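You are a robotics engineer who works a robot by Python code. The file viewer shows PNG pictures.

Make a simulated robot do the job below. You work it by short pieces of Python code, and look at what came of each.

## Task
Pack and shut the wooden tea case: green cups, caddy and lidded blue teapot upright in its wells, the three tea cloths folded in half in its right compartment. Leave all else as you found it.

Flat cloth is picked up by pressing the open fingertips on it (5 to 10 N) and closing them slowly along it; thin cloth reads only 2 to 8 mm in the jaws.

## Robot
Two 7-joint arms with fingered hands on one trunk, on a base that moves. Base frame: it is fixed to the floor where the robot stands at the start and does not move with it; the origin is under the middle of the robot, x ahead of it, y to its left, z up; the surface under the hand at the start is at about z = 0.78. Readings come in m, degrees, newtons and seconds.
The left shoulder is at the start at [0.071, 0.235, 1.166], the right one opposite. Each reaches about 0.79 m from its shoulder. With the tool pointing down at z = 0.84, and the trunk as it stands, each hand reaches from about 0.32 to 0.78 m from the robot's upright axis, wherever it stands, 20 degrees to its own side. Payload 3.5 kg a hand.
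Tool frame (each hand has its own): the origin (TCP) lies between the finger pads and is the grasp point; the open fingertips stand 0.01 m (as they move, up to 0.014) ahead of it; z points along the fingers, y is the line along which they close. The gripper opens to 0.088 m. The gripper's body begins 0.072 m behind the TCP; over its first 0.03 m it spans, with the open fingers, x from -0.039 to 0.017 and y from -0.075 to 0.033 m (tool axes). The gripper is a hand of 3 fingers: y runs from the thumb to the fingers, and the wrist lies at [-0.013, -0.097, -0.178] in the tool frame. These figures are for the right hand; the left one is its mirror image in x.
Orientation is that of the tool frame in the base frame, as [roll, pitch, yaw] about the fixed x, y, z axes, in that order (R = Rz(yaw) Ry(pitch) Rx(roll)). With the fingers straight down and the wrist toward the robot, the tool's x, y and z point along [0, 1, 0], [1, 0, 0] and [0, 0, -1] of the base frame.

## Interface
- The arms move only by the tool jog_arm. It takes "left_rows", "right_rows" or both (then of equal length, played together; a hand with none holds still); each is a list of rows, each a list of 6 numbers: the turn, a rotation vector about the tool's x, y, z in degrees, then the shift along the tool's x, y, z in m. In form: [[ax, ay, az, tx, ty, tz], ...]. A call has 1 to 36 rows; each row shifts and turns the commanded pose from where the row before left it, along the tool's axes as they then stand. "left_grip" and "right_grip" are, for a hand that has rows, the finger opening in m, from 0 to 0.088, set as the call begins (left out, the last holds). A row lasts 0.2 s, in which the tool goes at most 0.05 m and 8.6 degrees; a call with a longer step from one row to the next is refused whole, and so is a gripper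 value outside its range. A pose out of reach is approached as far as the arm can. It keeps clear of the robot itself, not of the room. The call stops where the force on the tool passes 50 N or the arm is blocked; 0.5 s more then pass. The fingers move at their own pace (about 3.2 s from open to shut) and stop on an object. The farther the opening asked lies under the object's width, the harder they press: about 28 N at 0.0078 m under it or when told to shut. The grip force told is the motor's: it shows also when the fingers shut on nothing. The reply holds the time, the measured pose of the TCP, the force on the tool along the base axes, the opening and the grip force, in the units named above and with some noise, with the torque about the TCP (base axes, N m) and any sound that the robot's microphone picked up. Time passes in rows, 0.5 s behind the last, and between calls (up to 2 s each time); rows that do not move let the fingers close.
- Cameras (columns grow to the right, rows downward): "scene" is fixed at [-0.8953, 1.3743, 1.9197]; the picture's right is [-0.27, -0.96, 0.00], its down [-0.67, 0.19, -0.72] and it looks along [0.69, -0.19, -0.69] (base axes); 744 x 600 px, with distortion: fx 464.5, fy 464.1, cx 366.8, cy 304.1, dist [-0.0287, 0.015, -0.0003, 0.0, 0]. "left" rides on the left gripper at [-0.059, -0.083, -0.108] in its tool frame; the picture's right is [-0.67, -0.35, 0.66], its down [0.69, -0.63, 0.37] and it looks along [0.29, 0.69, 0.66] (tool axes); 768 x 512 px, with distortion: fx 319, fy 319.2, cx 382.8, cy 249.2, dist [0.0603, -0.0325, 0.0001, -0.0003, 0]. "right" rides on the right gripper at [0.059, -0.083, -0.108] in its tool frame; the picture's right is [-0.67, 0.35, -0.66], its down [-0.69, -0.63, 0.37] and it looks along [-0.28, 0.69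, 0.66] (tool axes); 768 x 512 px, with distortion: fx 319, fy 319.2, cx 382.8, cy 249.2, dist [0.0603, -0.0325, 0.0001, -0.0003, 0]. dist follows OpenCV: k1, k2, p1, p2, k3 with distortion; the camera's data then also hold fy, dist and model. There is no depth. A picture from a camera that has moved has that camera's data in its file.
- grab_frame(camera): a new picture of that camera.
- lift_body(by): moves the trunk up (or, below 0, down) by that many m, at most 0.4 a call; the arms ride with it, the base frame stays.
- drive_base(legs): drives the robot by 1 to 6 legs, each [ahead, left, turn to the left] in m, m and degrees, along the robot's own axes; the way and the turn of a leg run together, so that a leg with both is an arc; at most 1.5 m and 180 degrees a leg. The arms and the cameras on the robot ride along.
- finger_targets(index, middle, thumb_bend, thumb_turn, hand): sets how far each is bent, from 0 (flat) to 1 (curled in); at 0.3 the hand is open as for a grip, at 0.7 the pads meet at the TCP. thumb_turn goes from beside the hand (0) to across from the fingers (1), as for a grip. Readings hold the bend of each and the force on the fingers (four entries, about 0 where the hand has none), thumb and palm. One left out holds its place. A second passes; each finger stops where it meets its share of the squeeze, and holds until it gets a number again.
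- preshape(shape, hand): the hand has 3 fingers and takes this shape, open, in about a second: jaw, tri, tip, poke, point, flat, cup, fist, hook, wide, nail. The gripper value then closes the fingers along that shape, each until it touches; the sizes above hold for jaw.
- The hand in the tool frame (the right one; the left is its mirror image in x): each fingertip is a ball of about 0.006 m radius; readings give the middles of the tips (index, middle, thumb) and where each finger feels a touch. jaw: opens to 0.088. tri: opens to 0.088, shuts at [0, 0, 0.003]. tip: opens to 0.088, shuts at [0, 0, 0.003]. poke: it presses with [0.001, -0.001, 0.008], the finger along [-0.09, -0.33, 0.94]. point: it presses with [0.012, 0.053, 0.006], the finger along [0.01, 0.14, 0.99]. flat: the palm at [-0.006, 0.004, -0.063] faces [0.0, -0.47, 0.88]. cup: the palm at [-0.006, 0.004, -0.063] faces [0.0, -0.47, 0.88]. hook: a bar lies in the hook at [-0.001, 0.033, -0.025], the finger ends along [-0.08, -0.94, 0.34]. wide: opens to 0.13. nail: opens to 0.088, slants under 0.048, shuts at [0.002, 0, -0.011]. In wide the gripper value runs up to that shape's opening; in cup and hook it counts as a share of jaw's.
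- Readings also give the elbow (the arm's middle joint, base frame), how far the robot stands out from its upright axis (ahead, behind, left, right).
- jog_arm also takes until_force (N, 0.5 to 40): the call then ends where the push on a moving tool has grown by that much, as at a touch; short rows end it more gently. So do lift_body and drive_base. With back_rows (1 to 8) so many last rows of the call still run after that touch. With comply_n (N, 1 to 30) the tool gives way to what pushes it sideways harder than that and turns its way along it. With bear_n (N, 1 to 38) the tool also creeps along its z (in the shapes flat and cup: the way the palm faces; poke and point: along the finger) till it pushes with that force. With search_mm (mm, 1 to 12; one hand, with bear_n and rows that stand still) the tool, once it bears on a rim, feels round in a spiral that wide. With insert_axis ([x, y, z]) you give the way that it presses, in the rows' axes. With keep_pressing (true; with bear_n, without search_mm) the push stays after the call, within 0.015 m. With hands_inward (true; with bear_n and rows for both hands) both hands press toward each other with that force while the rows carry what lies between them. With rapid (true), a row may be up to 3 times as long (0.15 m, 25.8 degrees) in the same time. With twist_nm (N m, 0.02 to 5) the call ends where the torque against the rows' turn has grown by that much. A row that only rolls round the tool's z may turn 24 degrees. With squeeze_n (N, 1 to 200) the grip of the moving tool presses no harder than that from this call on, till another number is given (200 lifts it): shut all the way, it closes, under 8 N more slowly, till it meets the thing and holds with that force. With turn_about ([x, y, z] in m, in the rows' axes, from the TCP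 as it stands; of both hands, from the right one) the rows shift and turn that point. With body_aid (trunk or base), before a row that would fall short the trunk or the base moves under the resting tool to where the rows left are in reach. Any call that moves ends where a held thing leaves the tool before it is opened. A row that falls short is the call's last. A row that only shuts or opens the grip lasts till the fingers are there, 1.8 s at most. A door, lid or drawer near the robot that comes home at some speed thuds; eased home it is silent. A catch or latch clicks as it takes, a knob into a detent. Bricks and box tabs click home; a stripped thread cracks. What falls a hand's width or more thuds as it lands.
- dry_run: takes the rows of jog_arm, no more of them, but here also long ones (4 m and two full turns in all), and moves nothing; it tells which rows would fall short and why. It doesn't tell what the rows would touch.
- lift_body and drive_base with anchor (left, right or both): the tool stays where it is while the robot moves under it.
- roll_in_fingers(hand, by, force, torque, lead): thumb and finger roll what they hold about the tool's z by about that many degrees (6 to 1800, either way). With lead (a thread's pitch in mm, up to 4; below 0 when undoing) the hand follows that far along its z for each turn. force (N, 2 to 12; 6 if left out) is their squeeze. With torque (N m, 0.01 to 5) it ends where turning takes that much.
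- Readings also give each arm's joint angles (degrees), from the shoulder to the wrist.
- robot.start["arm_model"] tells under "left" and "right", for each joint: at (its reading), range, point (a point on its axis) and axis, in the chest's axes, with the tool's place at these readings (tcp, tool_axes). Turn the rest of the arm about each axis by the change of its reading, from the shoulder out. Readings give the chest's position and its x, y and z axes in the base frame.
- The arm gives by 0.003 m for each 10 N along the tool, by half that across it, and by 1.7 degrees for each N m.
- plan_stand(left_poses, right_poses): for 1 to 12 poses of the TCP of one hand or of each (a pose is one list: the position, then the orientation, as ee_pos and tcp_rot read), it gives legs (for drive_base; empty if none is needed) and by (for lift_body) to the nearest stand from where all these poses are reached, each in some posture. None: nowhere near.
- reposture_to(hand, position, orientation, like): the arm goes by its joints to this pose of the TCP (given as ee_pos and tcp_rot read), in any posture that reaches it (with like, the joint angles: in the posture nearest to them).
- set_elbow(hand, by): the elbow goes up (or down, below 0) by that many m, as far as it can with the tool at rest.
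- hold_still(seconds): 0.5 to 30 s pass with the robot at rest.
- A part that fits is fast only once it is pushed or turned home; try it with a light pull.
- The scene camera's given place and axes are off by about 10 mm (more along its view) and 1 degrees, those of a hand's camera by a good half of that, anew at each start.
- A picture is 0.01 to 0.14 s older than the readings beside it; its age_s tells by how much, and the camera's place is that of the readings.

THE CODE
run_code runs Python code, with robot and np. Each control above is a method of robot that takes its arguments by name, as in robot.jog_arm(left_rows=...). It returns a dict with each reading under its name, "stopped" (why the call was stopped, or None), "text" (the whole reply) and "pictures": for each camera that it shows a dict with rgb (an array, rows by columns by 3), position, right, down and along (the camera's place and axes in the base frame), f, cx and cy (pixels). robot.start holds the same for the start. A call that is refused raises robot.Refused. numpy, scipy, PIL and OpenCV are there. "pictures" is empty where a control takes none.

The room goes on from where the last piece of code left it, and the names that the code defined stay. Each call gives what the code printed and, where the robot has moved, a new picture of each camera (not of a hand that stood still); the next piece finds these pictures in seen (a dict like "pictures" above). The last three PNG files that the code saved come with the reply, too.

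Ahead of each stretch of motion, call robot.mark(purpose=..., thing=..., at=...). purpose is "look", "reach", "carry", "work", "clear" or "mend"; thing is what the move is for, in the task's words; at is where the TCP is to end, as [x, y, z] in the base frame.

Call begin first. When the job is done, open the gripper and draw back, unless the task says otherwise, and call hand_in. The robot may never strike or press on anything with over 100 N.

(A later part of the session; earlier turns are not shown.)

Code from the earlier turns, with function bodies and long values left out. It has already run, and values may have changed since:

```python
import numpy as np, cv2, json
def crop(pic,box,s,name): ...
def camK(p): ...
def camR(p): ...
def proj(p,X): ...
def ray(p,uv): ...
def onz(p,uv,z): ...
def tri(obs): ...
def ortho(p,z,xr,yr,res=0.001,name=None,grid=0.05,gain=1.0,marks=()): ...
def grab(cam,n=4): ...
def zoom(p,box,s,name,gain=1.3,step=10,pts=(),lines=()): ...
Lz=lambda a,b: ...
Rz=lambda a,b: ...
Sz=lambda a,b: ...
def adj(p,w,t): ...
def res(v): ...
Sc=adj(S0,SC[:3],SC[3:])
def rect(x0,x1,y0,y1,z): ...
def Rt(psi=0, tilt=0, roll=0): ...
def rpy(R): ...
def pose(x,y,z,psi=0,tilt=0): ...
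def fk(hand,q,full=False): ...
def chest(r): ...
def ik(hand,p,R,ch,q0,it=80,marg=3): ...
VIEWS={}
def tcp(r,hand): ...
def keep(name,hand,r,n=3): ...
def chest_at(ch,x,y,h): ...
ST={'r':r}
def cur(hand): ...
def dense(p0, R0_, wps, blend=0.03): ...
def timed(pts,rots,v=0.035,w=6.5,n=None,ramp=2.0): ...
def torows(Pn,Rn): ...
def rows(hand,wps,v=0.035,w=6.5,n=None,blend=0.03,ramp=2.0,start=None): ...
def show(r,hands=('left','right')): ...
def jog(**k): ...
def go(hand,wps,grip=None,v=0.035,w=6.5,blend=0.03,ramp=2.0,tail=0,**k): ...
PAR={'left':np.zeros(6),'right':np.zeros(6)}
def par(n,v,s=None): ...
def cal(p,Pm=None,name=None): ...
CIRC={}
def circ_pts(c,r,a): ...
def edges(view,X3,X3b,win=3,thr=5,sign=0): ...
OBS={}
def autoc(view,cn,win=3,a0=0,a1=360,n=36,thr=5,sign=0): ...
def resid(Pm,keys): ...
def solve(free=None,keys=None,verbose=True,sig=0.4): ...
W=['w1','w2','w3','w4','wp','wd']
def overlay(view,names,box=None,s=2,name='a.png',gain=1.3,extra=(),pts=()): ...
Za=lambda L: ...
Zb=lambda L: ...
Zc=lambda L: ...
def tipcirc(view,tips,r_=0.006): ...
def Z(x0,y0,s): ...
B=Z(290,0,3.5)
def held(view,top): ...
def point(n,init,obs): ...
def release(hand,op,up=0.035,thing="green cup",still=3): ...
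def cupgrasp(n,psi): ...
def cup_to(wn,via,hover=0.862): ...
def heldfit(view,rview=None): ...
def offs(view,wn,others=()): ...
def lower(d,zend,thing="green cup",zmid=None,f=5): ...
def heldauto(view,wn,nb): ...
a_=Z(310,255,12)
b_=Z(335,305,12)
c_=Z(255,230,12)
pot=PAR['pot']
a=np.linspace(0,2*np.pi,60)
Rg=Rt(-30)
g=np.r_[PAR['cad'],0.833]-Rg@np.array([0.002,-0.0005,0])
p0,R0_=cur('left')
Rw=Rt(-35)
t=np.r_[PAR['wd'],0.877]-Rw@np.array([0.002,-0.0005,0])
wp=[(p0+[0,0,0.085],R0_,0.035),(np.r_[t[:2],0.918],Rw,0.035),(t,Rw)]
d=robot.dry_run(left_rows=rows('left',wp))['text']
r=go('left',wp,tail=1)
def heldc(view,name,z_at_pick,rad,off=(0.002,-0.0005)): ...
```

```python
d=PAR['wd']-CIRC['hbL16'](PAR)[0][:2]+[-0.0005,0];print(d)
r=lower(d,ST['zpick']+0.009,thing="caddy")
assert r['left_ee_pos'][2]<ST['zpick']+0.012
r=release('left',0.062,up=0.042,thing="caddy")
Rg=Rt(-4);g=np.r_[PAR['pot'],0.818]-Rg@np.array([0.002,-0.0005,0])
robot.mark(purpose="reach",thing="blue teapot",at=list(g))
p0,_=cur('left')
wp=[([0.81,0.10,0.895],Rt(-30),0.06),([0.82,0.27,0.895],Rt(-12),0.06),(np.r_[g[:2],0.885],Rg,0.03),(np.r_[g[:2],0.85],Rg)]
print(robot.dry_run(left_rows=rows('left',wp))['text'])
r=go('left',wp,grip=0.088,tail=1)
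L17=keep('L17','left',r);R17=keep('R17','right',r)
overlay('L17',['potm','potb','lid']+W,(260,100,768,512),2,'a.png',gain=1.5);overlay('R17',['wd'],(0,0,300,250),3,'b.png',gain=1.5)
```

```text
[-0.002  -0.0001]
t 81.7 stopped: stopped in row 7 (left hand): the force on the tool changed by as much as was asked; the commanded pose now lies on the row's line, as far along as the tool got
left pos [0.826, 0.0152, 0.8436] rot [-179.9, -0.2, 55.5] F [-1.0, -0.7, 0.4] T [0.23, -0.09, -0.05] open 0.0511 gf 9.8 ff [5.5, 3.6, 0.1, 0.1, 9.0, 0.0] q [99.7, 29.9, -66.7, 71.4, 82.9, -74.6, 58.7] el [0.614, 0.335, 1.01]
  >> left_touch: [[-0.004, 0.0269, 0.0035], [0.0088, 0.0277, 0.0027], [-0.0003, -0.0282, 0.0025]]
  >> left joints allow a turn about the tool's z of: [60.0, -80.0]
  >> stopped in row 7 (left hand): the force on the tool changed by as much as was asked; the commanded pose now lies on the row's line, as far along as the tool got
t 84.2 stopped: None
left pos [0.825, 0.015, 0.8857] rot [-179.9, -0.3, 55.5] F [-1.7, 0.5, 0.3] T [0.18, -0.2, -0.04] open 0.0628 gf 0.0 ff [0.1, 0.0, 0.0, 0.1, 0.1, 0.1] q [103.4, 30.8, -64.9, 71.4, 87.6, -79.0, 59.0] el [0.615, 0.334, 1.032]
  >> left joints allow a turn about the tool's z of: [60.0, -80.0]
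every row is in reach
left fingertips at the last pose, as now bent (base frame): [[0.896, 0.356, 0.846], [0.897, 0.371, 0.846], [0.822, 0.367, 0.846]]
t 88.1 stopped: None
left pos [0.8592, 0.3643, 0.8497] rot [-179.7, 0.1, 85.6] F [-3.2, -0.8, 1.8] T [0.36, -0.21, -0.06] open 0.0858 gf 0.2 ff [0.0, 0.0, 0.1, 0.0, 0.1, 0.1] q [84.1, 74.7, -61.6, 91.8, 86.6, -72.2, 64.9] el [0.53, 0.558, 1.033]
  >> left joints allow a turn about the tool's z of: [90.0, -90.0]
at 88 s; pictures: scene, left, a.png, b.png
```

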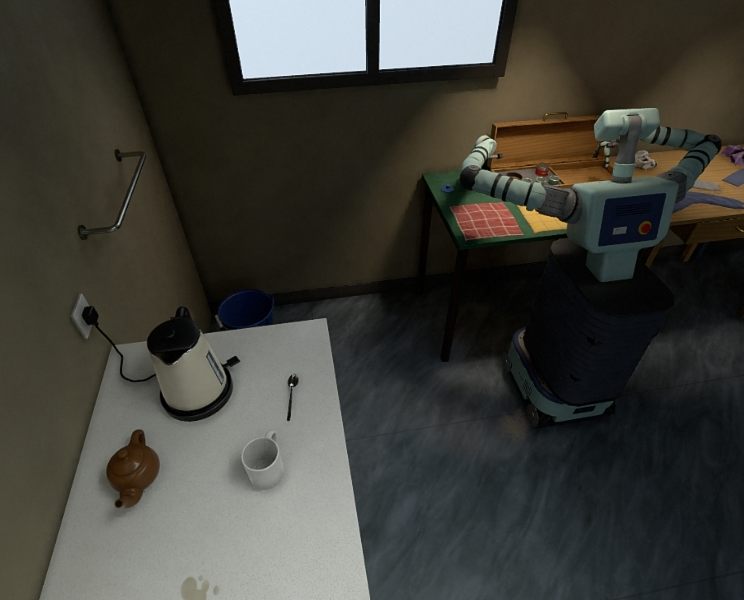

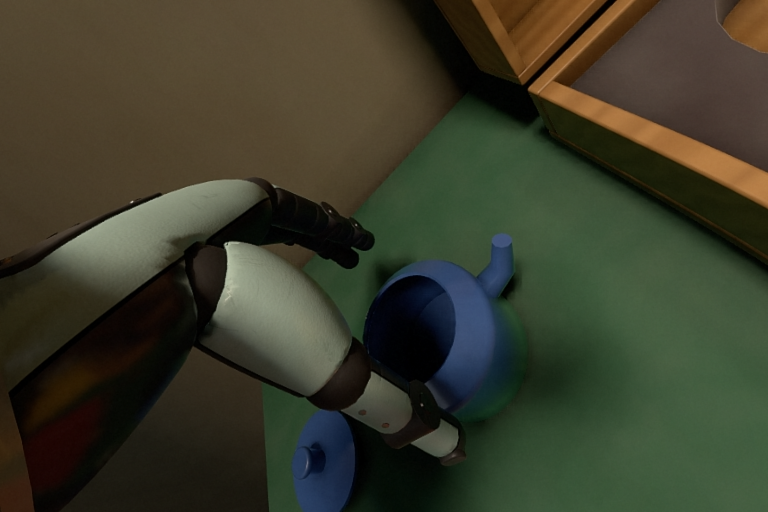

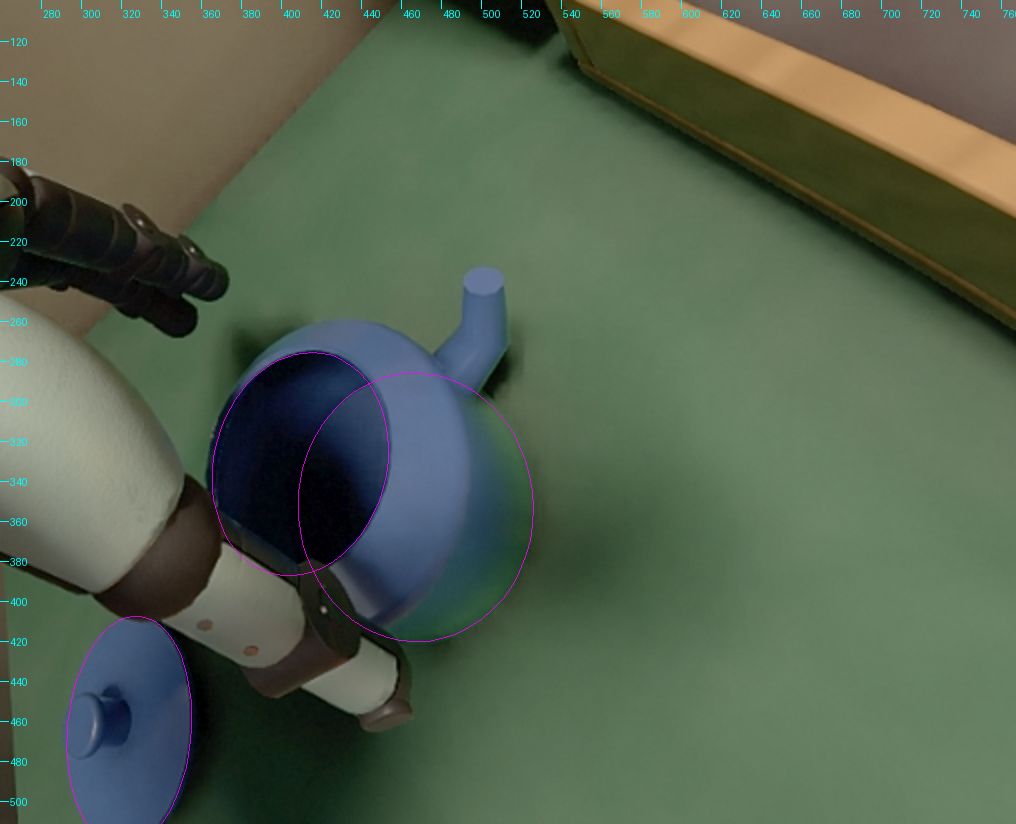

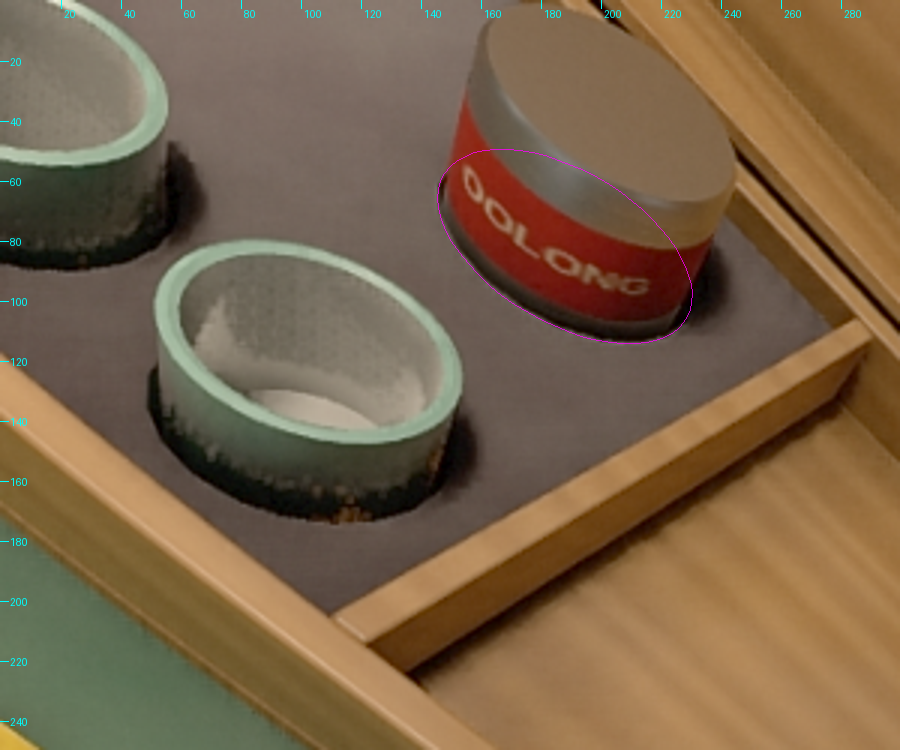

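```python
g[2]=0.8185
r=go('left',[(g,Rg)],v=0.018,ramp=1)
r=jog(left_rows=[[0]*6]*3,left_grip=0.0,squeeze_n=14)
assert 0.062<r['left_opening']<0.078 and r['left_grasp_force']>5
L18=keep('L18','left',r)
p0,R0_=cur('left');ST['zpick']=p0[2];Rw=Rt(-6.3);t=np.r_[PAR['wp'],0.862]-Rw@np.array([0.002,-0.0005,0])
robot.mark(purpose="carry",thing="blue teapot",at=[t[0],t[1],0.828])
wp=[(p0+[-0.005,0,0.08],R0_,0.035),([0.835,0.26,0.90],Rw,0.05),(np.r_[t[:2],0.90],Rw,0.025),(t,Rw)]
d=robot.dry_run(left_rows=rows('left',wp))['text'];assert d.startswith('every'),d
r=go('left',wp,v=0.028,tail=1)
L19=keep('L19','left',r,6);R19=keep('R19','right',r)
heldc('L19','htL19',PAR['zpm'][0],PAR['rpm'][0]);heldc('L19','hbL19',PAR['zt'][0],0.0365)
overlay('L19',W+['htL19','hbL19'],(300,180,640,512),3,'a.png',gain=2.2);overlay('L18',['potm','potb'],(300,180,640,512),3,'b.png',gain=1.8)
```

```text
t 89.0 stopped: None
left pos [0.8586, 0.3641, 0.8183] rot [179.9, 0.2, 86.1] F [-0.6, 0.8, 0.7] T [0.06, 0.07, 0.04] open 0.0858 gf 0.2 ff [0.1, 0.1, 0.0, 0.0, 0.1, 0.0] q [80.7, 73.6, -62.2, 92.1, 81.5, -68.6, 66.5] el [0.53, 0.558, 1.019]
  >> left joints allow a turn about the tool's z of: [90.0, -90.0]
t 90.7 stopped: None
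left pos [0.8585, 0.364, 0.8187] rot [179.8, 0.2, 86.1] F [-1.0, 0.5, 0.6] T [0.09, 0.02, 0.0] open 0.0722 gf 14.6 ff [9.0, 3.9, 0.1, 0.0, 13.2, 0.0] q [80.7, 73.6, -62.2, 92.1, 81.5, -68.5, 66.5] el [0.53, 0.558, 1.019]
  >> left_mean force: [-0.49, 0.68, 0.61]
  >> left_touch: [[-0.0051, 0.035, 0.0025], [0.0096, 0.0356, 0.0036], [0.0004, -0.0383, -0.0055]]
  >> right_mean force: [0.25, 1.36, 0.02]
  >> left joints allow a turn about the tool's z of: [90.0, -90.0]
t 94.8 stopped: None
left pos [0.8428, 0.1544, 0.8607] rot [-180.0, -0.4, 83.9] F [-1.8, 0.4, -0.8] T [0.14, -0.14, -0.03] open 0.072 gf 13.8 ff [9.6, 3.8, 0.0, 0.0, 13.2, 0.0] q [98.0, 48.3, -68.5, 88.0, 82.8, -89.3, 90.8] el [0.604, 0.429, 1.031]
  >> left_touch: [[-0.0049, 0.0351, 0.0032], [0.0095, 0.0349, 0.0031], [-0.0009, -0.0393, -0.0047]]
  >> left joints allow a turn about the tool's z of: [100.0, -90.0]
at 95 s; pictures: scene, left, a.png, b.png
```

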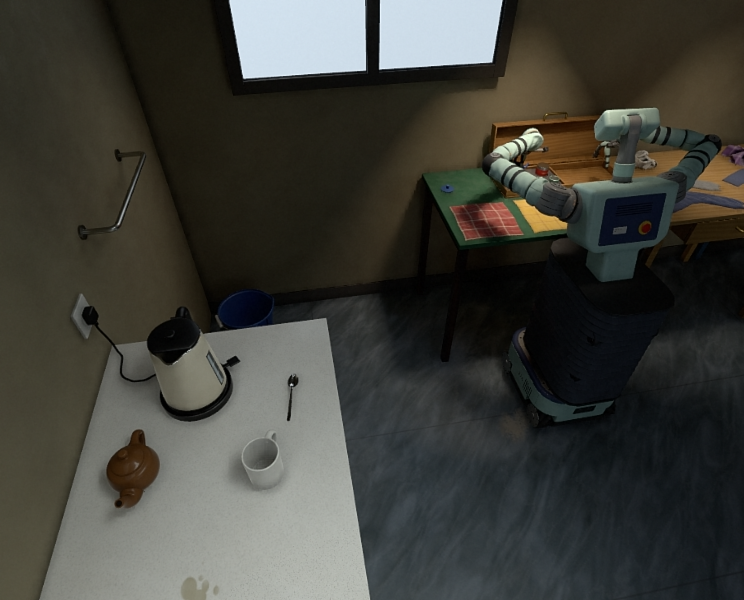

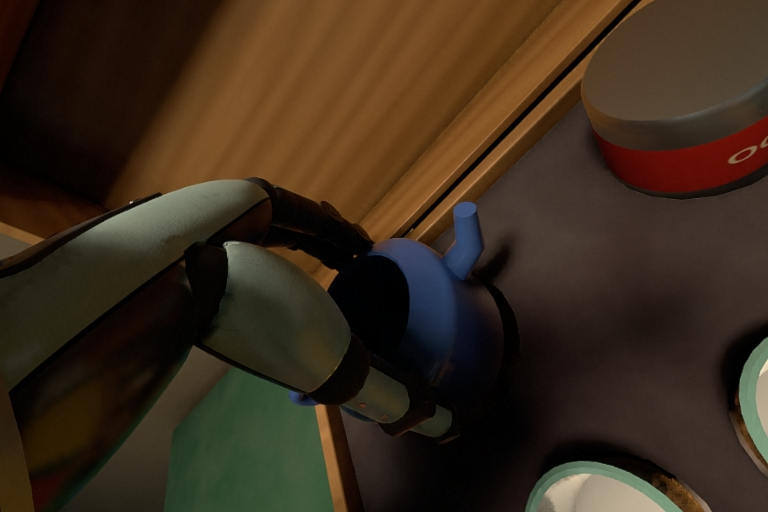

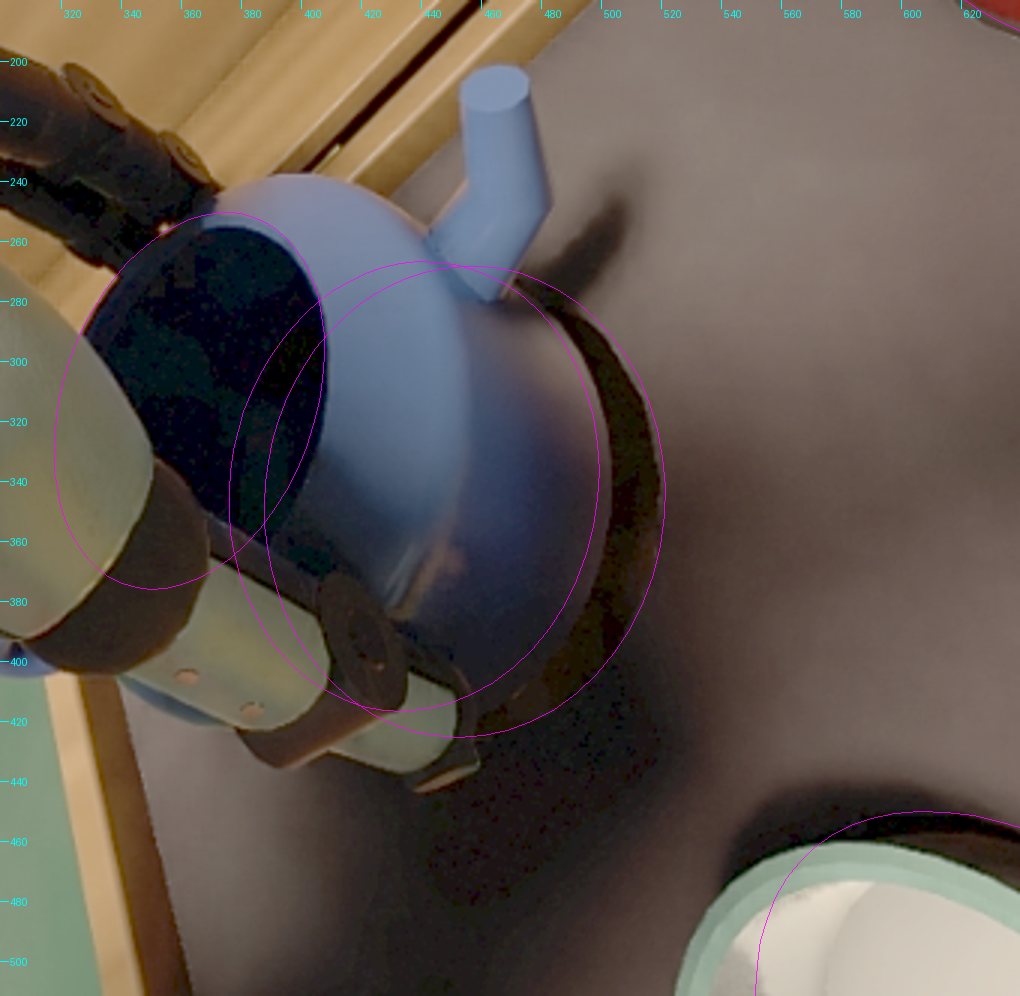

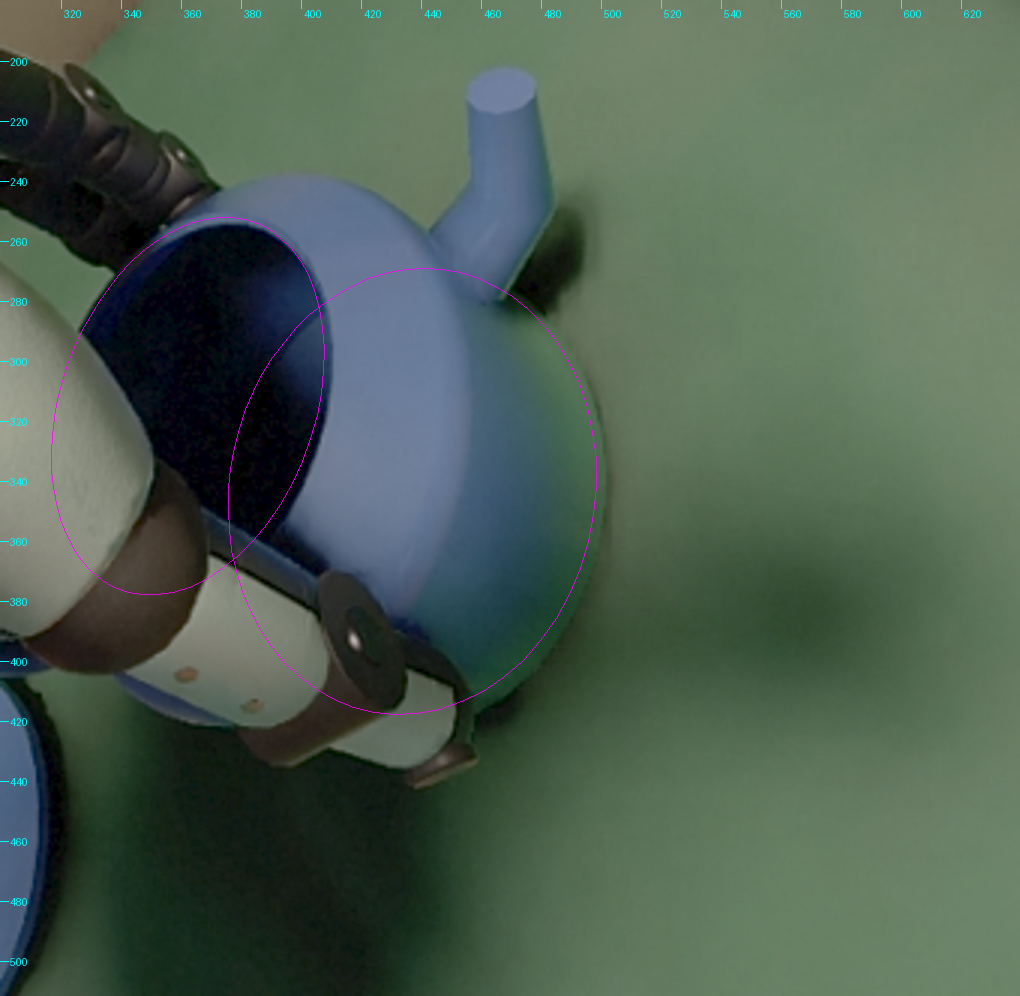

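```python
a_=Z(300,180,3)
OBS[('L19','hbL19')]=a_([(540,305),(585,365),(608,440),(611,510),(595,590),(560,655),(520,697)])
OBS[('L19','htL19')]=a_([(232,226),(280,240),(318,295),(327,370),(312,460),(100,320),(150,255)])
OBS[('L19','wp')]=a_([(535,283),(590,322),(640,400),(660,490),(650,570)])
autoc('L19','wd',win=3,a0=100,a1=200,n=10)
d=offs('L19','wp');print(d)
overlay('L19',W+['htL19','hbL19'],(300,100,768,512),2.5,'a.png',gain=2.4)
zoom(L17,(285,400,365,512),8,'b.png',gain=1.8)
```

```text
htL19 [ 0.0018 -0.0019 -0.0148] +- [0.3 0.6 0.7]
hbL19 [ 0.0009 -0.004   0.0351] +- [0.3 0.4 1. ]
{'L19:hbL19': 1.11, 'L19:htL19': 0.54, 'L19:wp': 0.26, 'L19:wd': 0.28}
view err [ 0.0005  0.      0.0002 -0.0002 -0.0009  0.    ] foot [0.839  0.156  0.8256] top [0.8411 0.1562 0.8755] well [0.8422 0.1557]
[ 0.0032 -0.0002]
at 95 s; pictures: a.png, b.png
```

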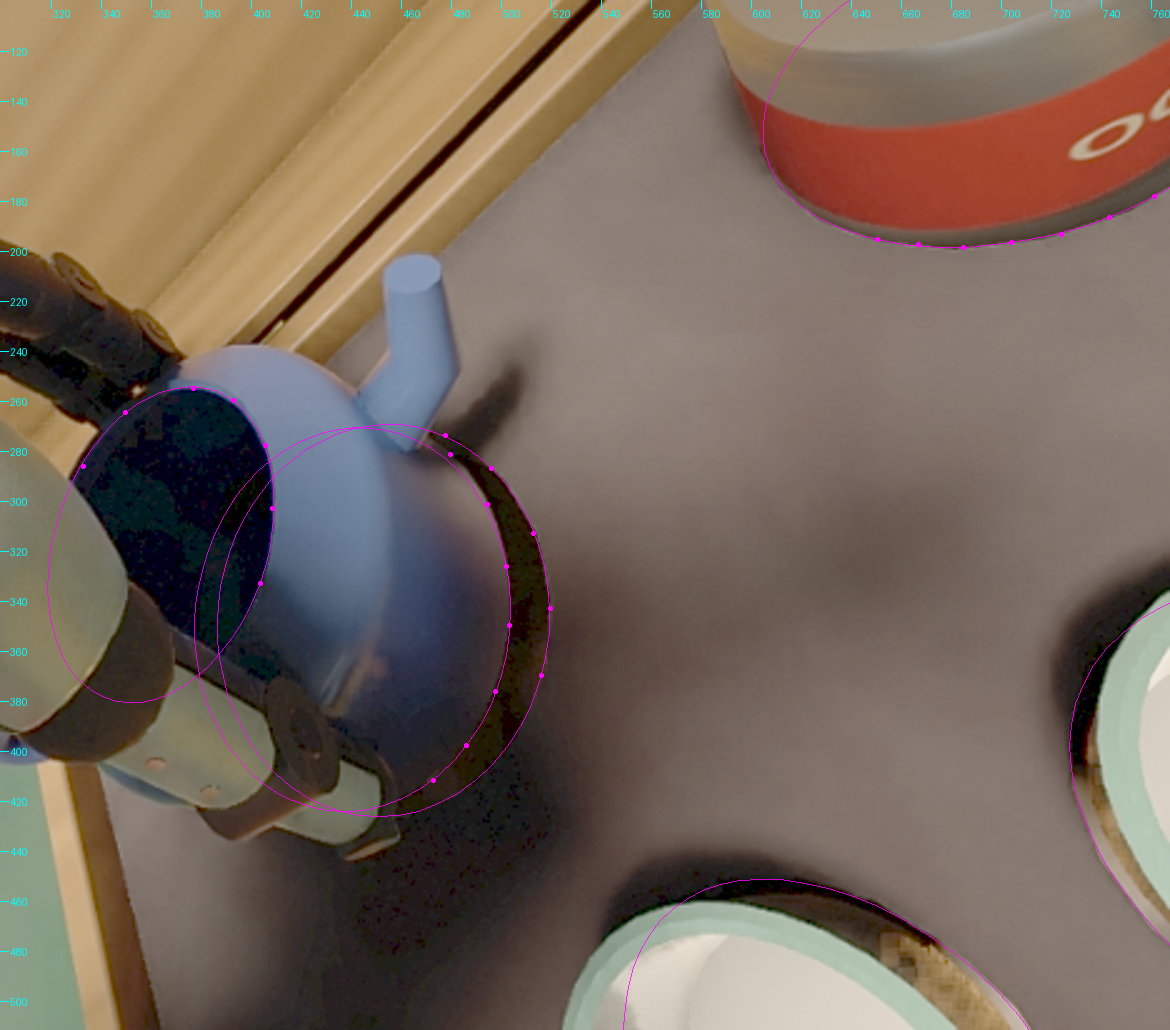

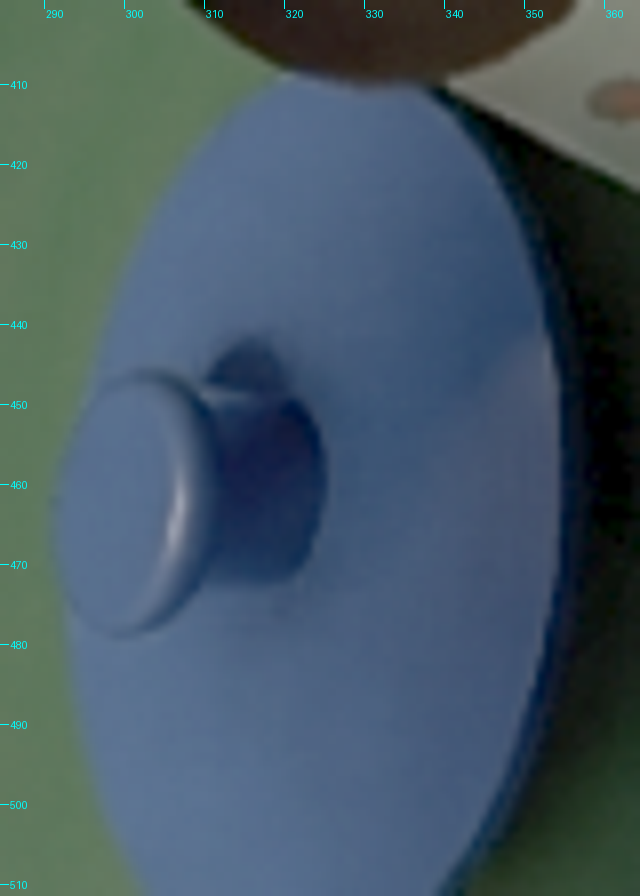

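```python
r=lower(np.array([0.0022,-0.0002]),ST['zpick']+0.009,thing="blue teapot")
assert r['left_ee_pos'][2]<ST['zpick']+0.0125
r=release('left',0.081,up=0.042,thing="blue teapot")
L20=keep('L20','left',r,6)
k_=Z(285,400,8)
par('knob',(.8651,.4852));par('zk',.804);par('rk',.0075);par('zs',.792);par('rs',.006)
CIRC['knob']=lambda Pm:(np.r_[Pm['knob'],Pm['zk']],Pm['rk'][0]);CIRC['stem']=lambda Pm:(np.r_[Pm['knob'],Pm['zs']],Pm['rs'][0])
OBS[('L17','knob')]=k_([(148,370),(90,410),(53,520),(75,605),(125,638),(185,585),(212,490),(195,400)])
OBS[('L17','stem')]=k_([(300,405),(327,470),(315,540),(280,580)])
OBS[('L3','knob')]=Za([(408,410),(370,428),(356,465),(375,492),(405,497),(440,478),(449,445),(435,418)])
OBS[('L3','stem')]=Za([(462,462),(466,490),(448,511),(420,517)])
OBS[('L4','knob')]=B([(360,646),(325,668),(306,708),(328,736),(365,720),(388,680),(380,655)])
OBS[('L4','stem')]=B([(413,700),(418,725),(400,750)])
autoc('L17','lid',win=3,a0=0,a1=360,n=24);autoc('L17','potm',win=3,n=24)
solve(free=['knob','zk','rk','zs','rs','lid','zl','rl'],keys=[k for k in OBS if k[1] in('knob','stem','lid')])
par('pot2',PAR['wp']);par('zpm2',PAR['zpm'][0]+0.009,0.001)
CIRC['potm2']=lambda Pm:(np.r_[Pm['pot2'],Pm['zpm2']],PAR['rpm'][0])
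overlay('L20',W+['potm2'],(300,180,640,512),3,'a.png',gain=2.2)
overlay('L4',['knob','stem','lid'],(360,160,460,265),9,'b.png',gain=1.8)
```

```text
t 97.2 stopped: stopped in row 7 (left hand): the force on the tool changed by as much as was asked; the commanded pose now lies on the row's line, as far along as the tool got
left pos [0.8447, 0.1539, 0.8286] rot [179.9, -0.4, 83.9] F [-2.4, -0.2, 2.7] T [0.17, -0.17, 0.0] open 0.0713 gf 13.3 ff [9.0, 3.6, 0.0, 0.0, 12.7, 0.0] q [94.8, 46.9, -69.3, 87.1, 78.3, -86.2, 90.6] el [0.604, 0.427, 1.0129]
  >> left_touch: [[-0.0061, 0.0348, 0.0036], [0.0092, 0.035, 0.0026], [0.0003, -0.0396, -0.0047]]
  >> left joints allow a turn about the tool's z of: [100.0, -90.0]
  >> stopped in row 7 (left hand): the force on the tool changed by as much as was asked; the commanded pose now lies on the row's line, as far along as the tool got
t 99.9 stopped: None
left pos [0.845, 0.1539, 0.87] rot [-180.0, -0.4, 83.9] F [-3.3, 0.5, 1.8] T [0.05, -0.25, -0.16] open 0.081 gf 0.1 ff [0.1, 0.0, 0.0, 0.1, 0.1, 0.1] q [98.6, 48.0, -67.6, 87.0, 83.9, -90.3, 90.0] el [0.604, 0.427, 1.034]
  >> left joints allow a turn about the tool's z of: [100.0, -90.0]
knob [0.8646 0.4855] +- [0.2 0.1]
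zk [0.8051] +- [0.2]
rk [0.0088] +- [0.1]
zs [0.7913] +- [0.3]
rs [0.0061] +- [0.2]
lid [0.8641 0.4854] +- [0.2 0.1]
zl [0.7892] +- [0.2]
rl [0.0301] +- [0.1]
{'L3:lid': 0.21, 'L2:lid': 0.48, 'L4:lid': 0.51, 'L17:knob': 0.62, 'L17:stem': 0.17, 'L3:knob': 0.57, 'L3:stem': 0.24, 'L4:knob': 0.54, 'L4:stem': 0.45, 'L17:lid': 0.71}
at 100 s; pictures: scene, left, a.png, b.png
```

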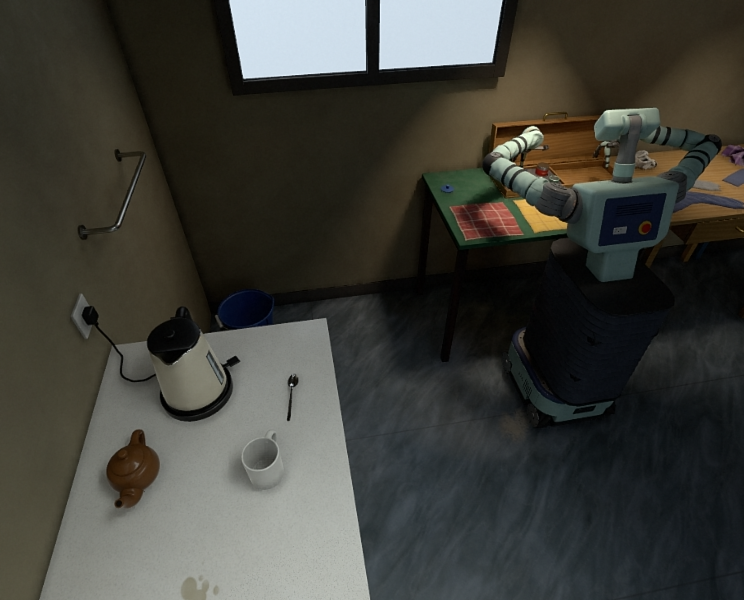

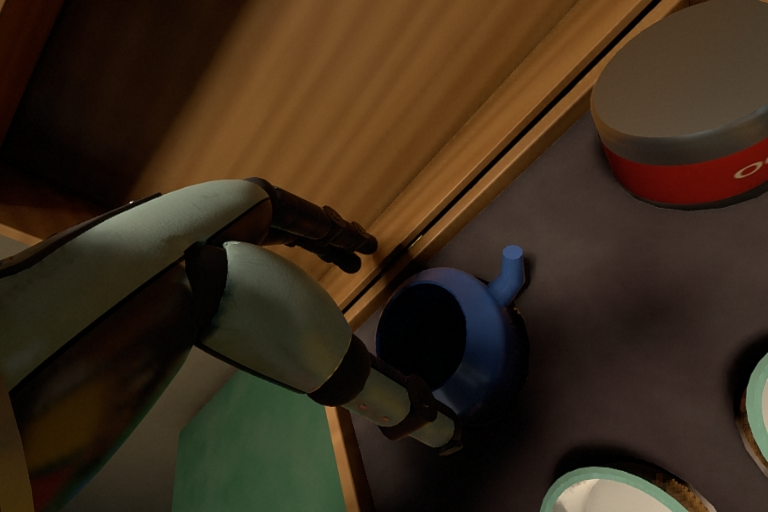

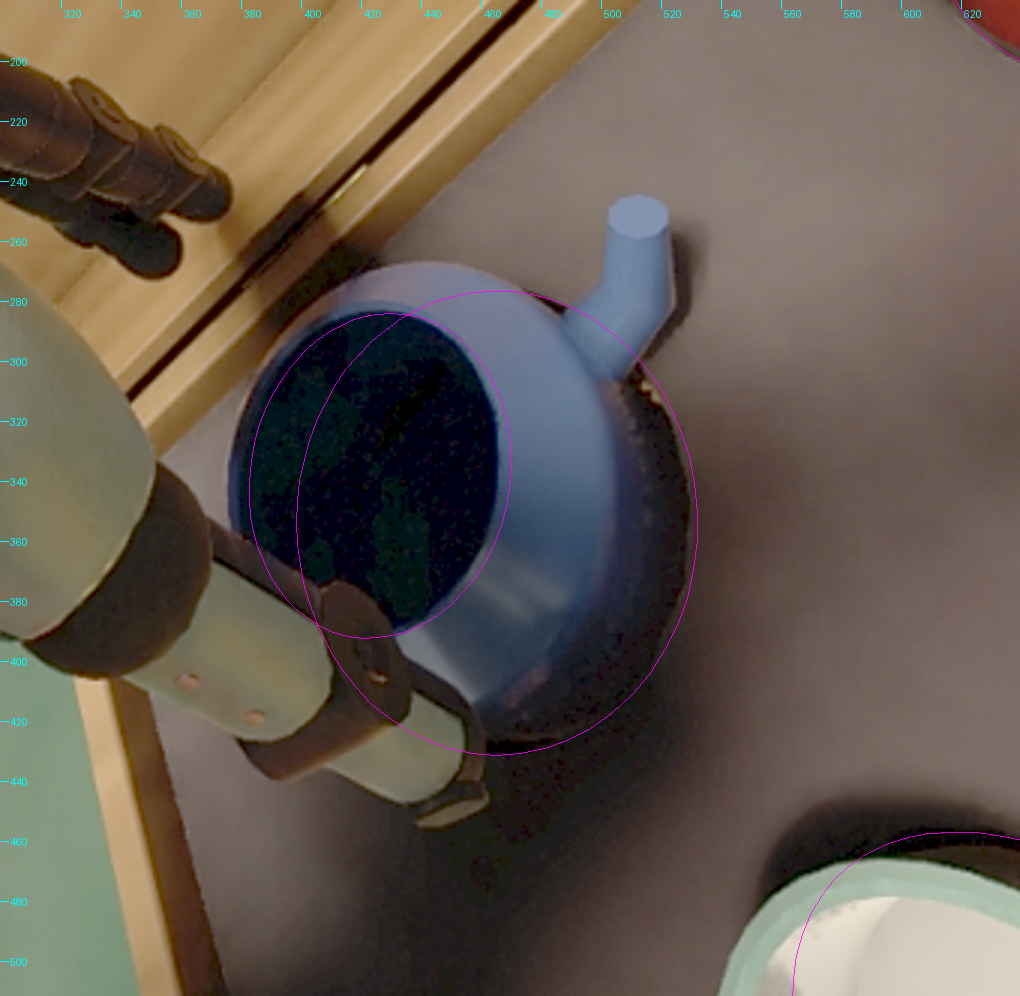

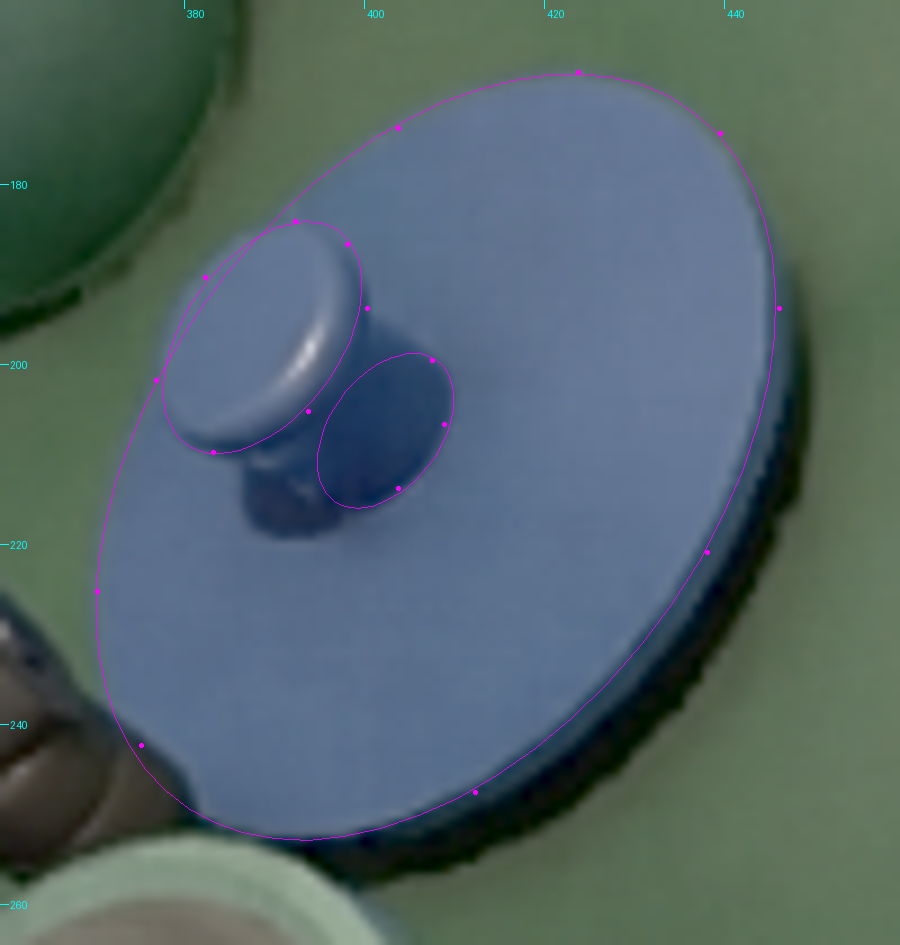

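```python
OBS[('L20','potm2')]=a_([(380,311),(440,322),(485,372),(499,450),(490,530),(455,595),(405,630),(310,335),(262,400),(240,490)])
OBS[('L20','wp')]=a_([(540,296),(640,372),(680,440),(690,520)])
autoc('L20','wd',win=3,a0=100,a1=200,n=10)
par('v_L20',np.zeros(6),[.0015]*3+[.0007]*3)
solve(free=['v_L20','pot2','zpm2'],keys=[k for k in OBS if k[0]=='L20']);print(PAR['v_L20'])
Rg=Rt(-4);g=np.r_[PAR['knob'],0.803]-Rg@np.array([0.0015,0.0,0])
robot.mark(purpose="reach",thing="teapot's lid",at=list(g))
p0,_=cur('left')
wp=[([0.835,0.24,0.885],Rt(-6),0.05),(np.r_[g[:2],0.865],Rg,0.04),(g,Rg)]
print(robot.dry_run(left_rows=rows('left',wp))['text'])
r=go('left',wp,grip=0.036,v=0.03,ramp=2.5,tail=1)
print(r['left_fingertips'])
L21=keep('L21','left',r)
overlay('L21',['knob','stem','lid'],(320,220,500,440),4.5,'a.png',gain=1.8)
```

```text
pot2 [0.8411 0.1553] +- [0.4 0.3]
zpm2 [0.8449] +- [0.6]
{'L20:potm2': 0.86, 'L20:wp': 0.64, 'L20:wd': 0.49}
[ 0.0003 -0.0008  0.0007 -0.0007 -0.0003 -0.0008]
every row is in reach
left fingertips at the last pose, as now bent (base frame): [[0.911, 0.475, 0.799], [0.911, 0.489, 0.798], [0.818, 0.487, 0.8]]
t 104.0 stopped: None
left pos [0.8645, 0.4837, 0.8019] rot [180.0, 0.2, 85.9] F [-2.7, 1.8, -0.2] T [-0.16, -0.23, -0.15] open 0.0357 gf 0.1 ff [0.1, 0.1, 0.0, 0.0, 0.0, 0.1] q [71.7, 81.4, -58.1, 81.7, 90.7, -55.9, 41.3] el [0.493, 0.591, 1.02]
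  >> left joints allow a turn about the tool's z of: [70.0, -120.0]
[[-0.0046, 0.0236, 0.003], [0.0091, 0.0245, 0.0029], [0.0003, -0.0242, 0.0026]]
at 104 s; pictures: scene, left, a.png
```

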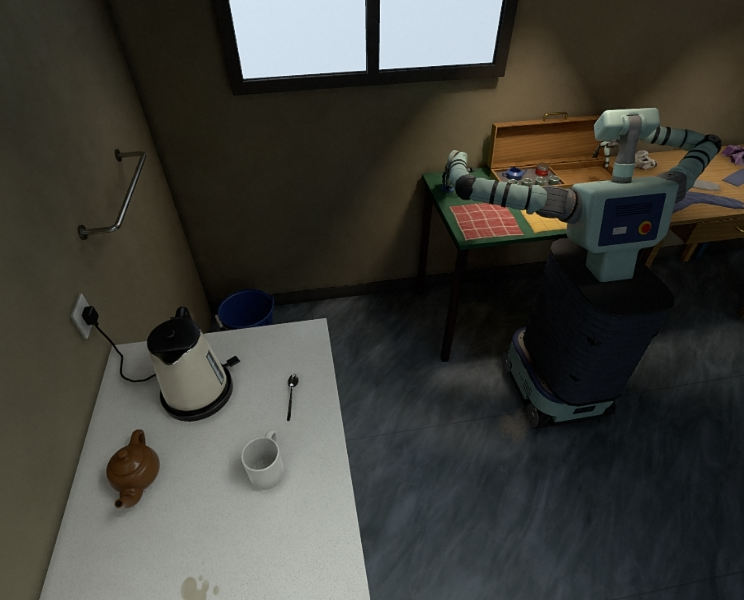

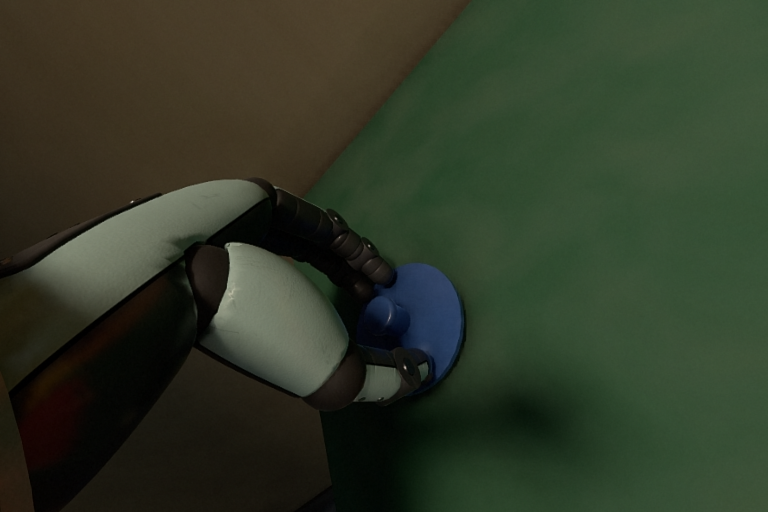

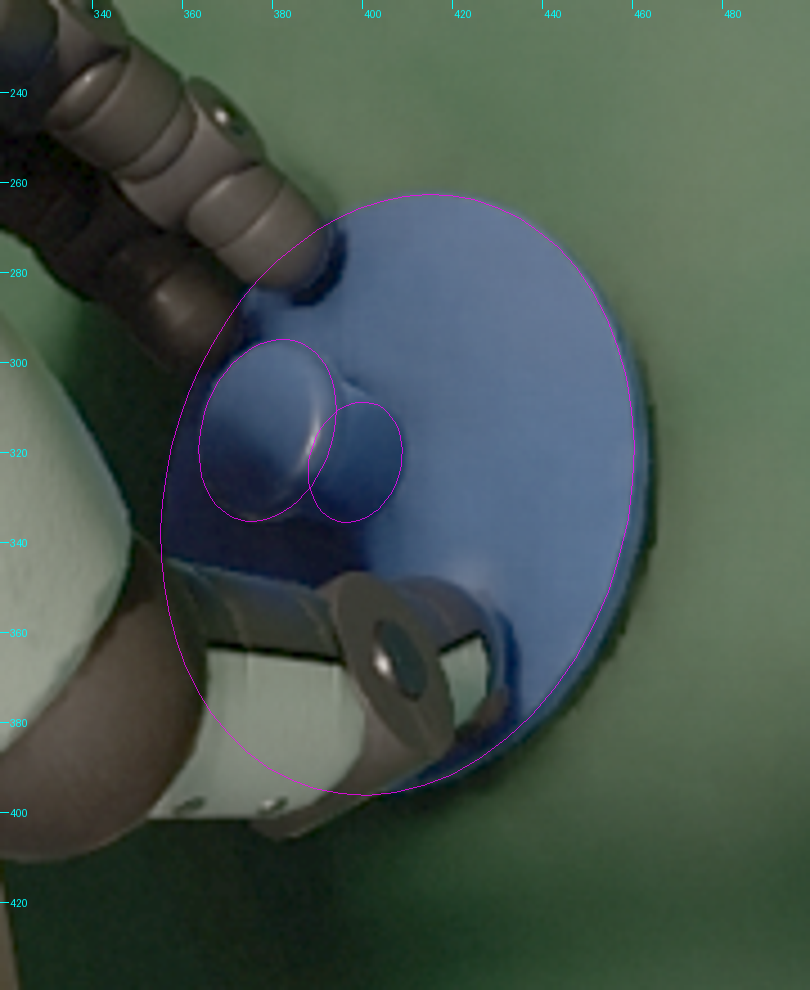

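```python
r=jog(left_rows=[[0]*6]*3,left_grip=0.0,squeeze_n=7)
print(r['left_fingertips'])
L22=keep('L22','left',r)
overlay('L22',['knob','stem','lid'],(320,220,500,440),4.5,'a.png',gain=1.8)
```

```text
t 106.2 stopped: None
left pos [0.8646, 0.4835, 0.8023] rot [179.9, 0.3, 85.9] F [-1.7, 1.5, 0.5] T [-0.15, -0.14, -0.15] open 0.0057 gf 4.5 ff [3.3, 3.2, 0.1, 0.0, 4.9, 0.0] q [71.7, 81.4, -58.0, 81.7, 90.8, -55.9, 41.2] el [0.493, 0.591, 1.02]
  >> left_mean force: [-2.36, 1.76, 0.05]
  >> left_touch: [[-0.0017, 0.0051, 0.0026], [0.0072, 0.006, 0.0045], [-0.0003, -0.0075, 0.0011]]
  >> right_mean force: [0.78, 3.37, 0.04]
  >> left joints allow a turn about the tool's z of: [70.0, -120.0]
[[-0.005, 0.0067, 0.0042], [0.0099, 0.008, 0.0038], [0.0011, -0.0112, 0.0019]]
at 106 s; pictures: scene, left, a.png
```

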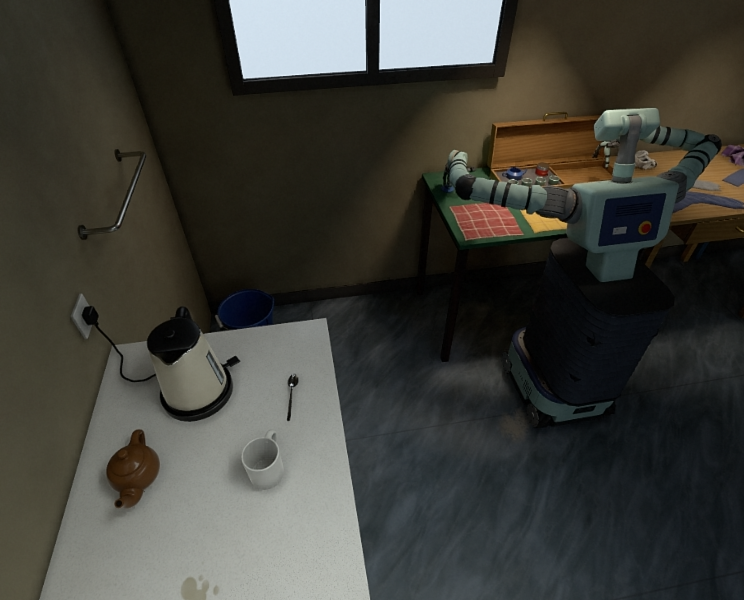

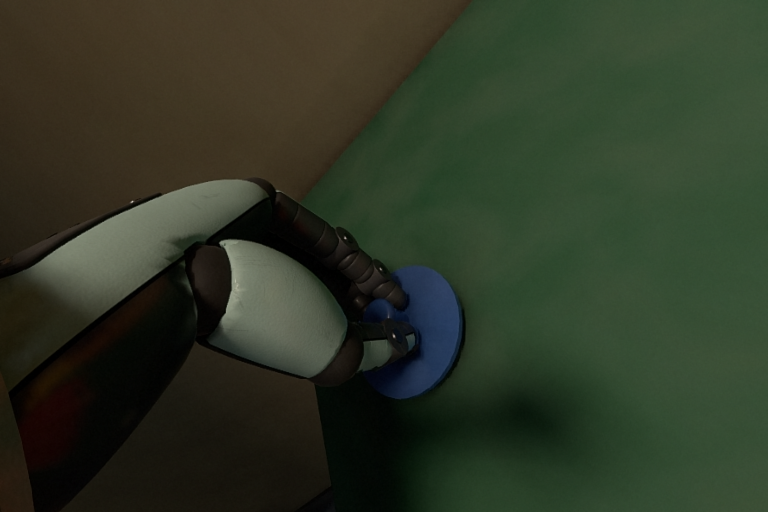

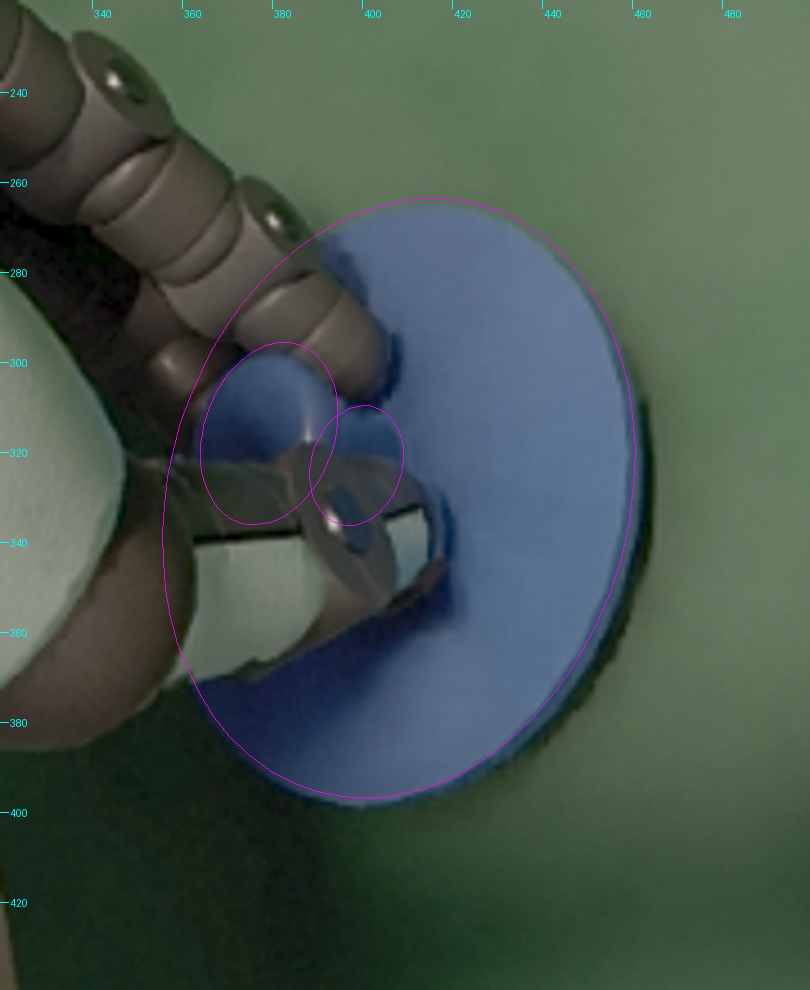

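```python
p0,R0_=cur('left');ST['zpick']=p0[2];Rw=Rt(-6);t=np.r_[PAR['pot2']+[0.0005,0.0003],0.877]-Rw@np.array([0.0025,-0.0005,0])
robot.mark(purpose="carry",thing="teapot's lid",at=[t[0],t[1],0.86])
wp=[(p0+[-0.003,0,0.08],R0_,0.05),([0.838,0.27,0.895],Rw,0.05),(np.r_[t[:2],0.895],Rw,0.015),(t,Rw)]
d=robot.dry_run(left_rows=rows('left',wp))['text'];assert d.startswith('every'),d
r=go('left',wp,v=0.03,tail=1)
L23=keep('L23','left',r,6);R23=keep('R23','right',r)
heldc('L23','hlid',PAR['zl'][0],PAR['rl'][0],off=(0.0025,-0.0005))
overlay('L23',W+['potm2','hlid'],(300,180,640,512),3,'a.png',gain=2.2)
```

```text
t 110.4 stopped: None
left pos [0.843, 0.1536, 0.8754] rot [180.0, -0.1, 84.3] F [-3.0, 0.4, 1.6] T [-0.01, -0.27, -0.04] open 0.0053 gf 4.9 ff [2.5, 3.0, 0.0, 0.0, 5.9, 0.0] q [98.7, 48.2, -66.8, 87.6, 84.5, -91.4, 90.9] el [0.604, 0.427, 1.035]
  >> left_touch: [[-0.0027, 0.0054, 0.0018], [0.0071, 0.0049, 0.0034], [0.0, -0.0076, 0.0022]]
  >> left joints allow a turn about the tool's z of: [100.0, -90.0]
at 110 s; pictures: scene, left, a.png
```

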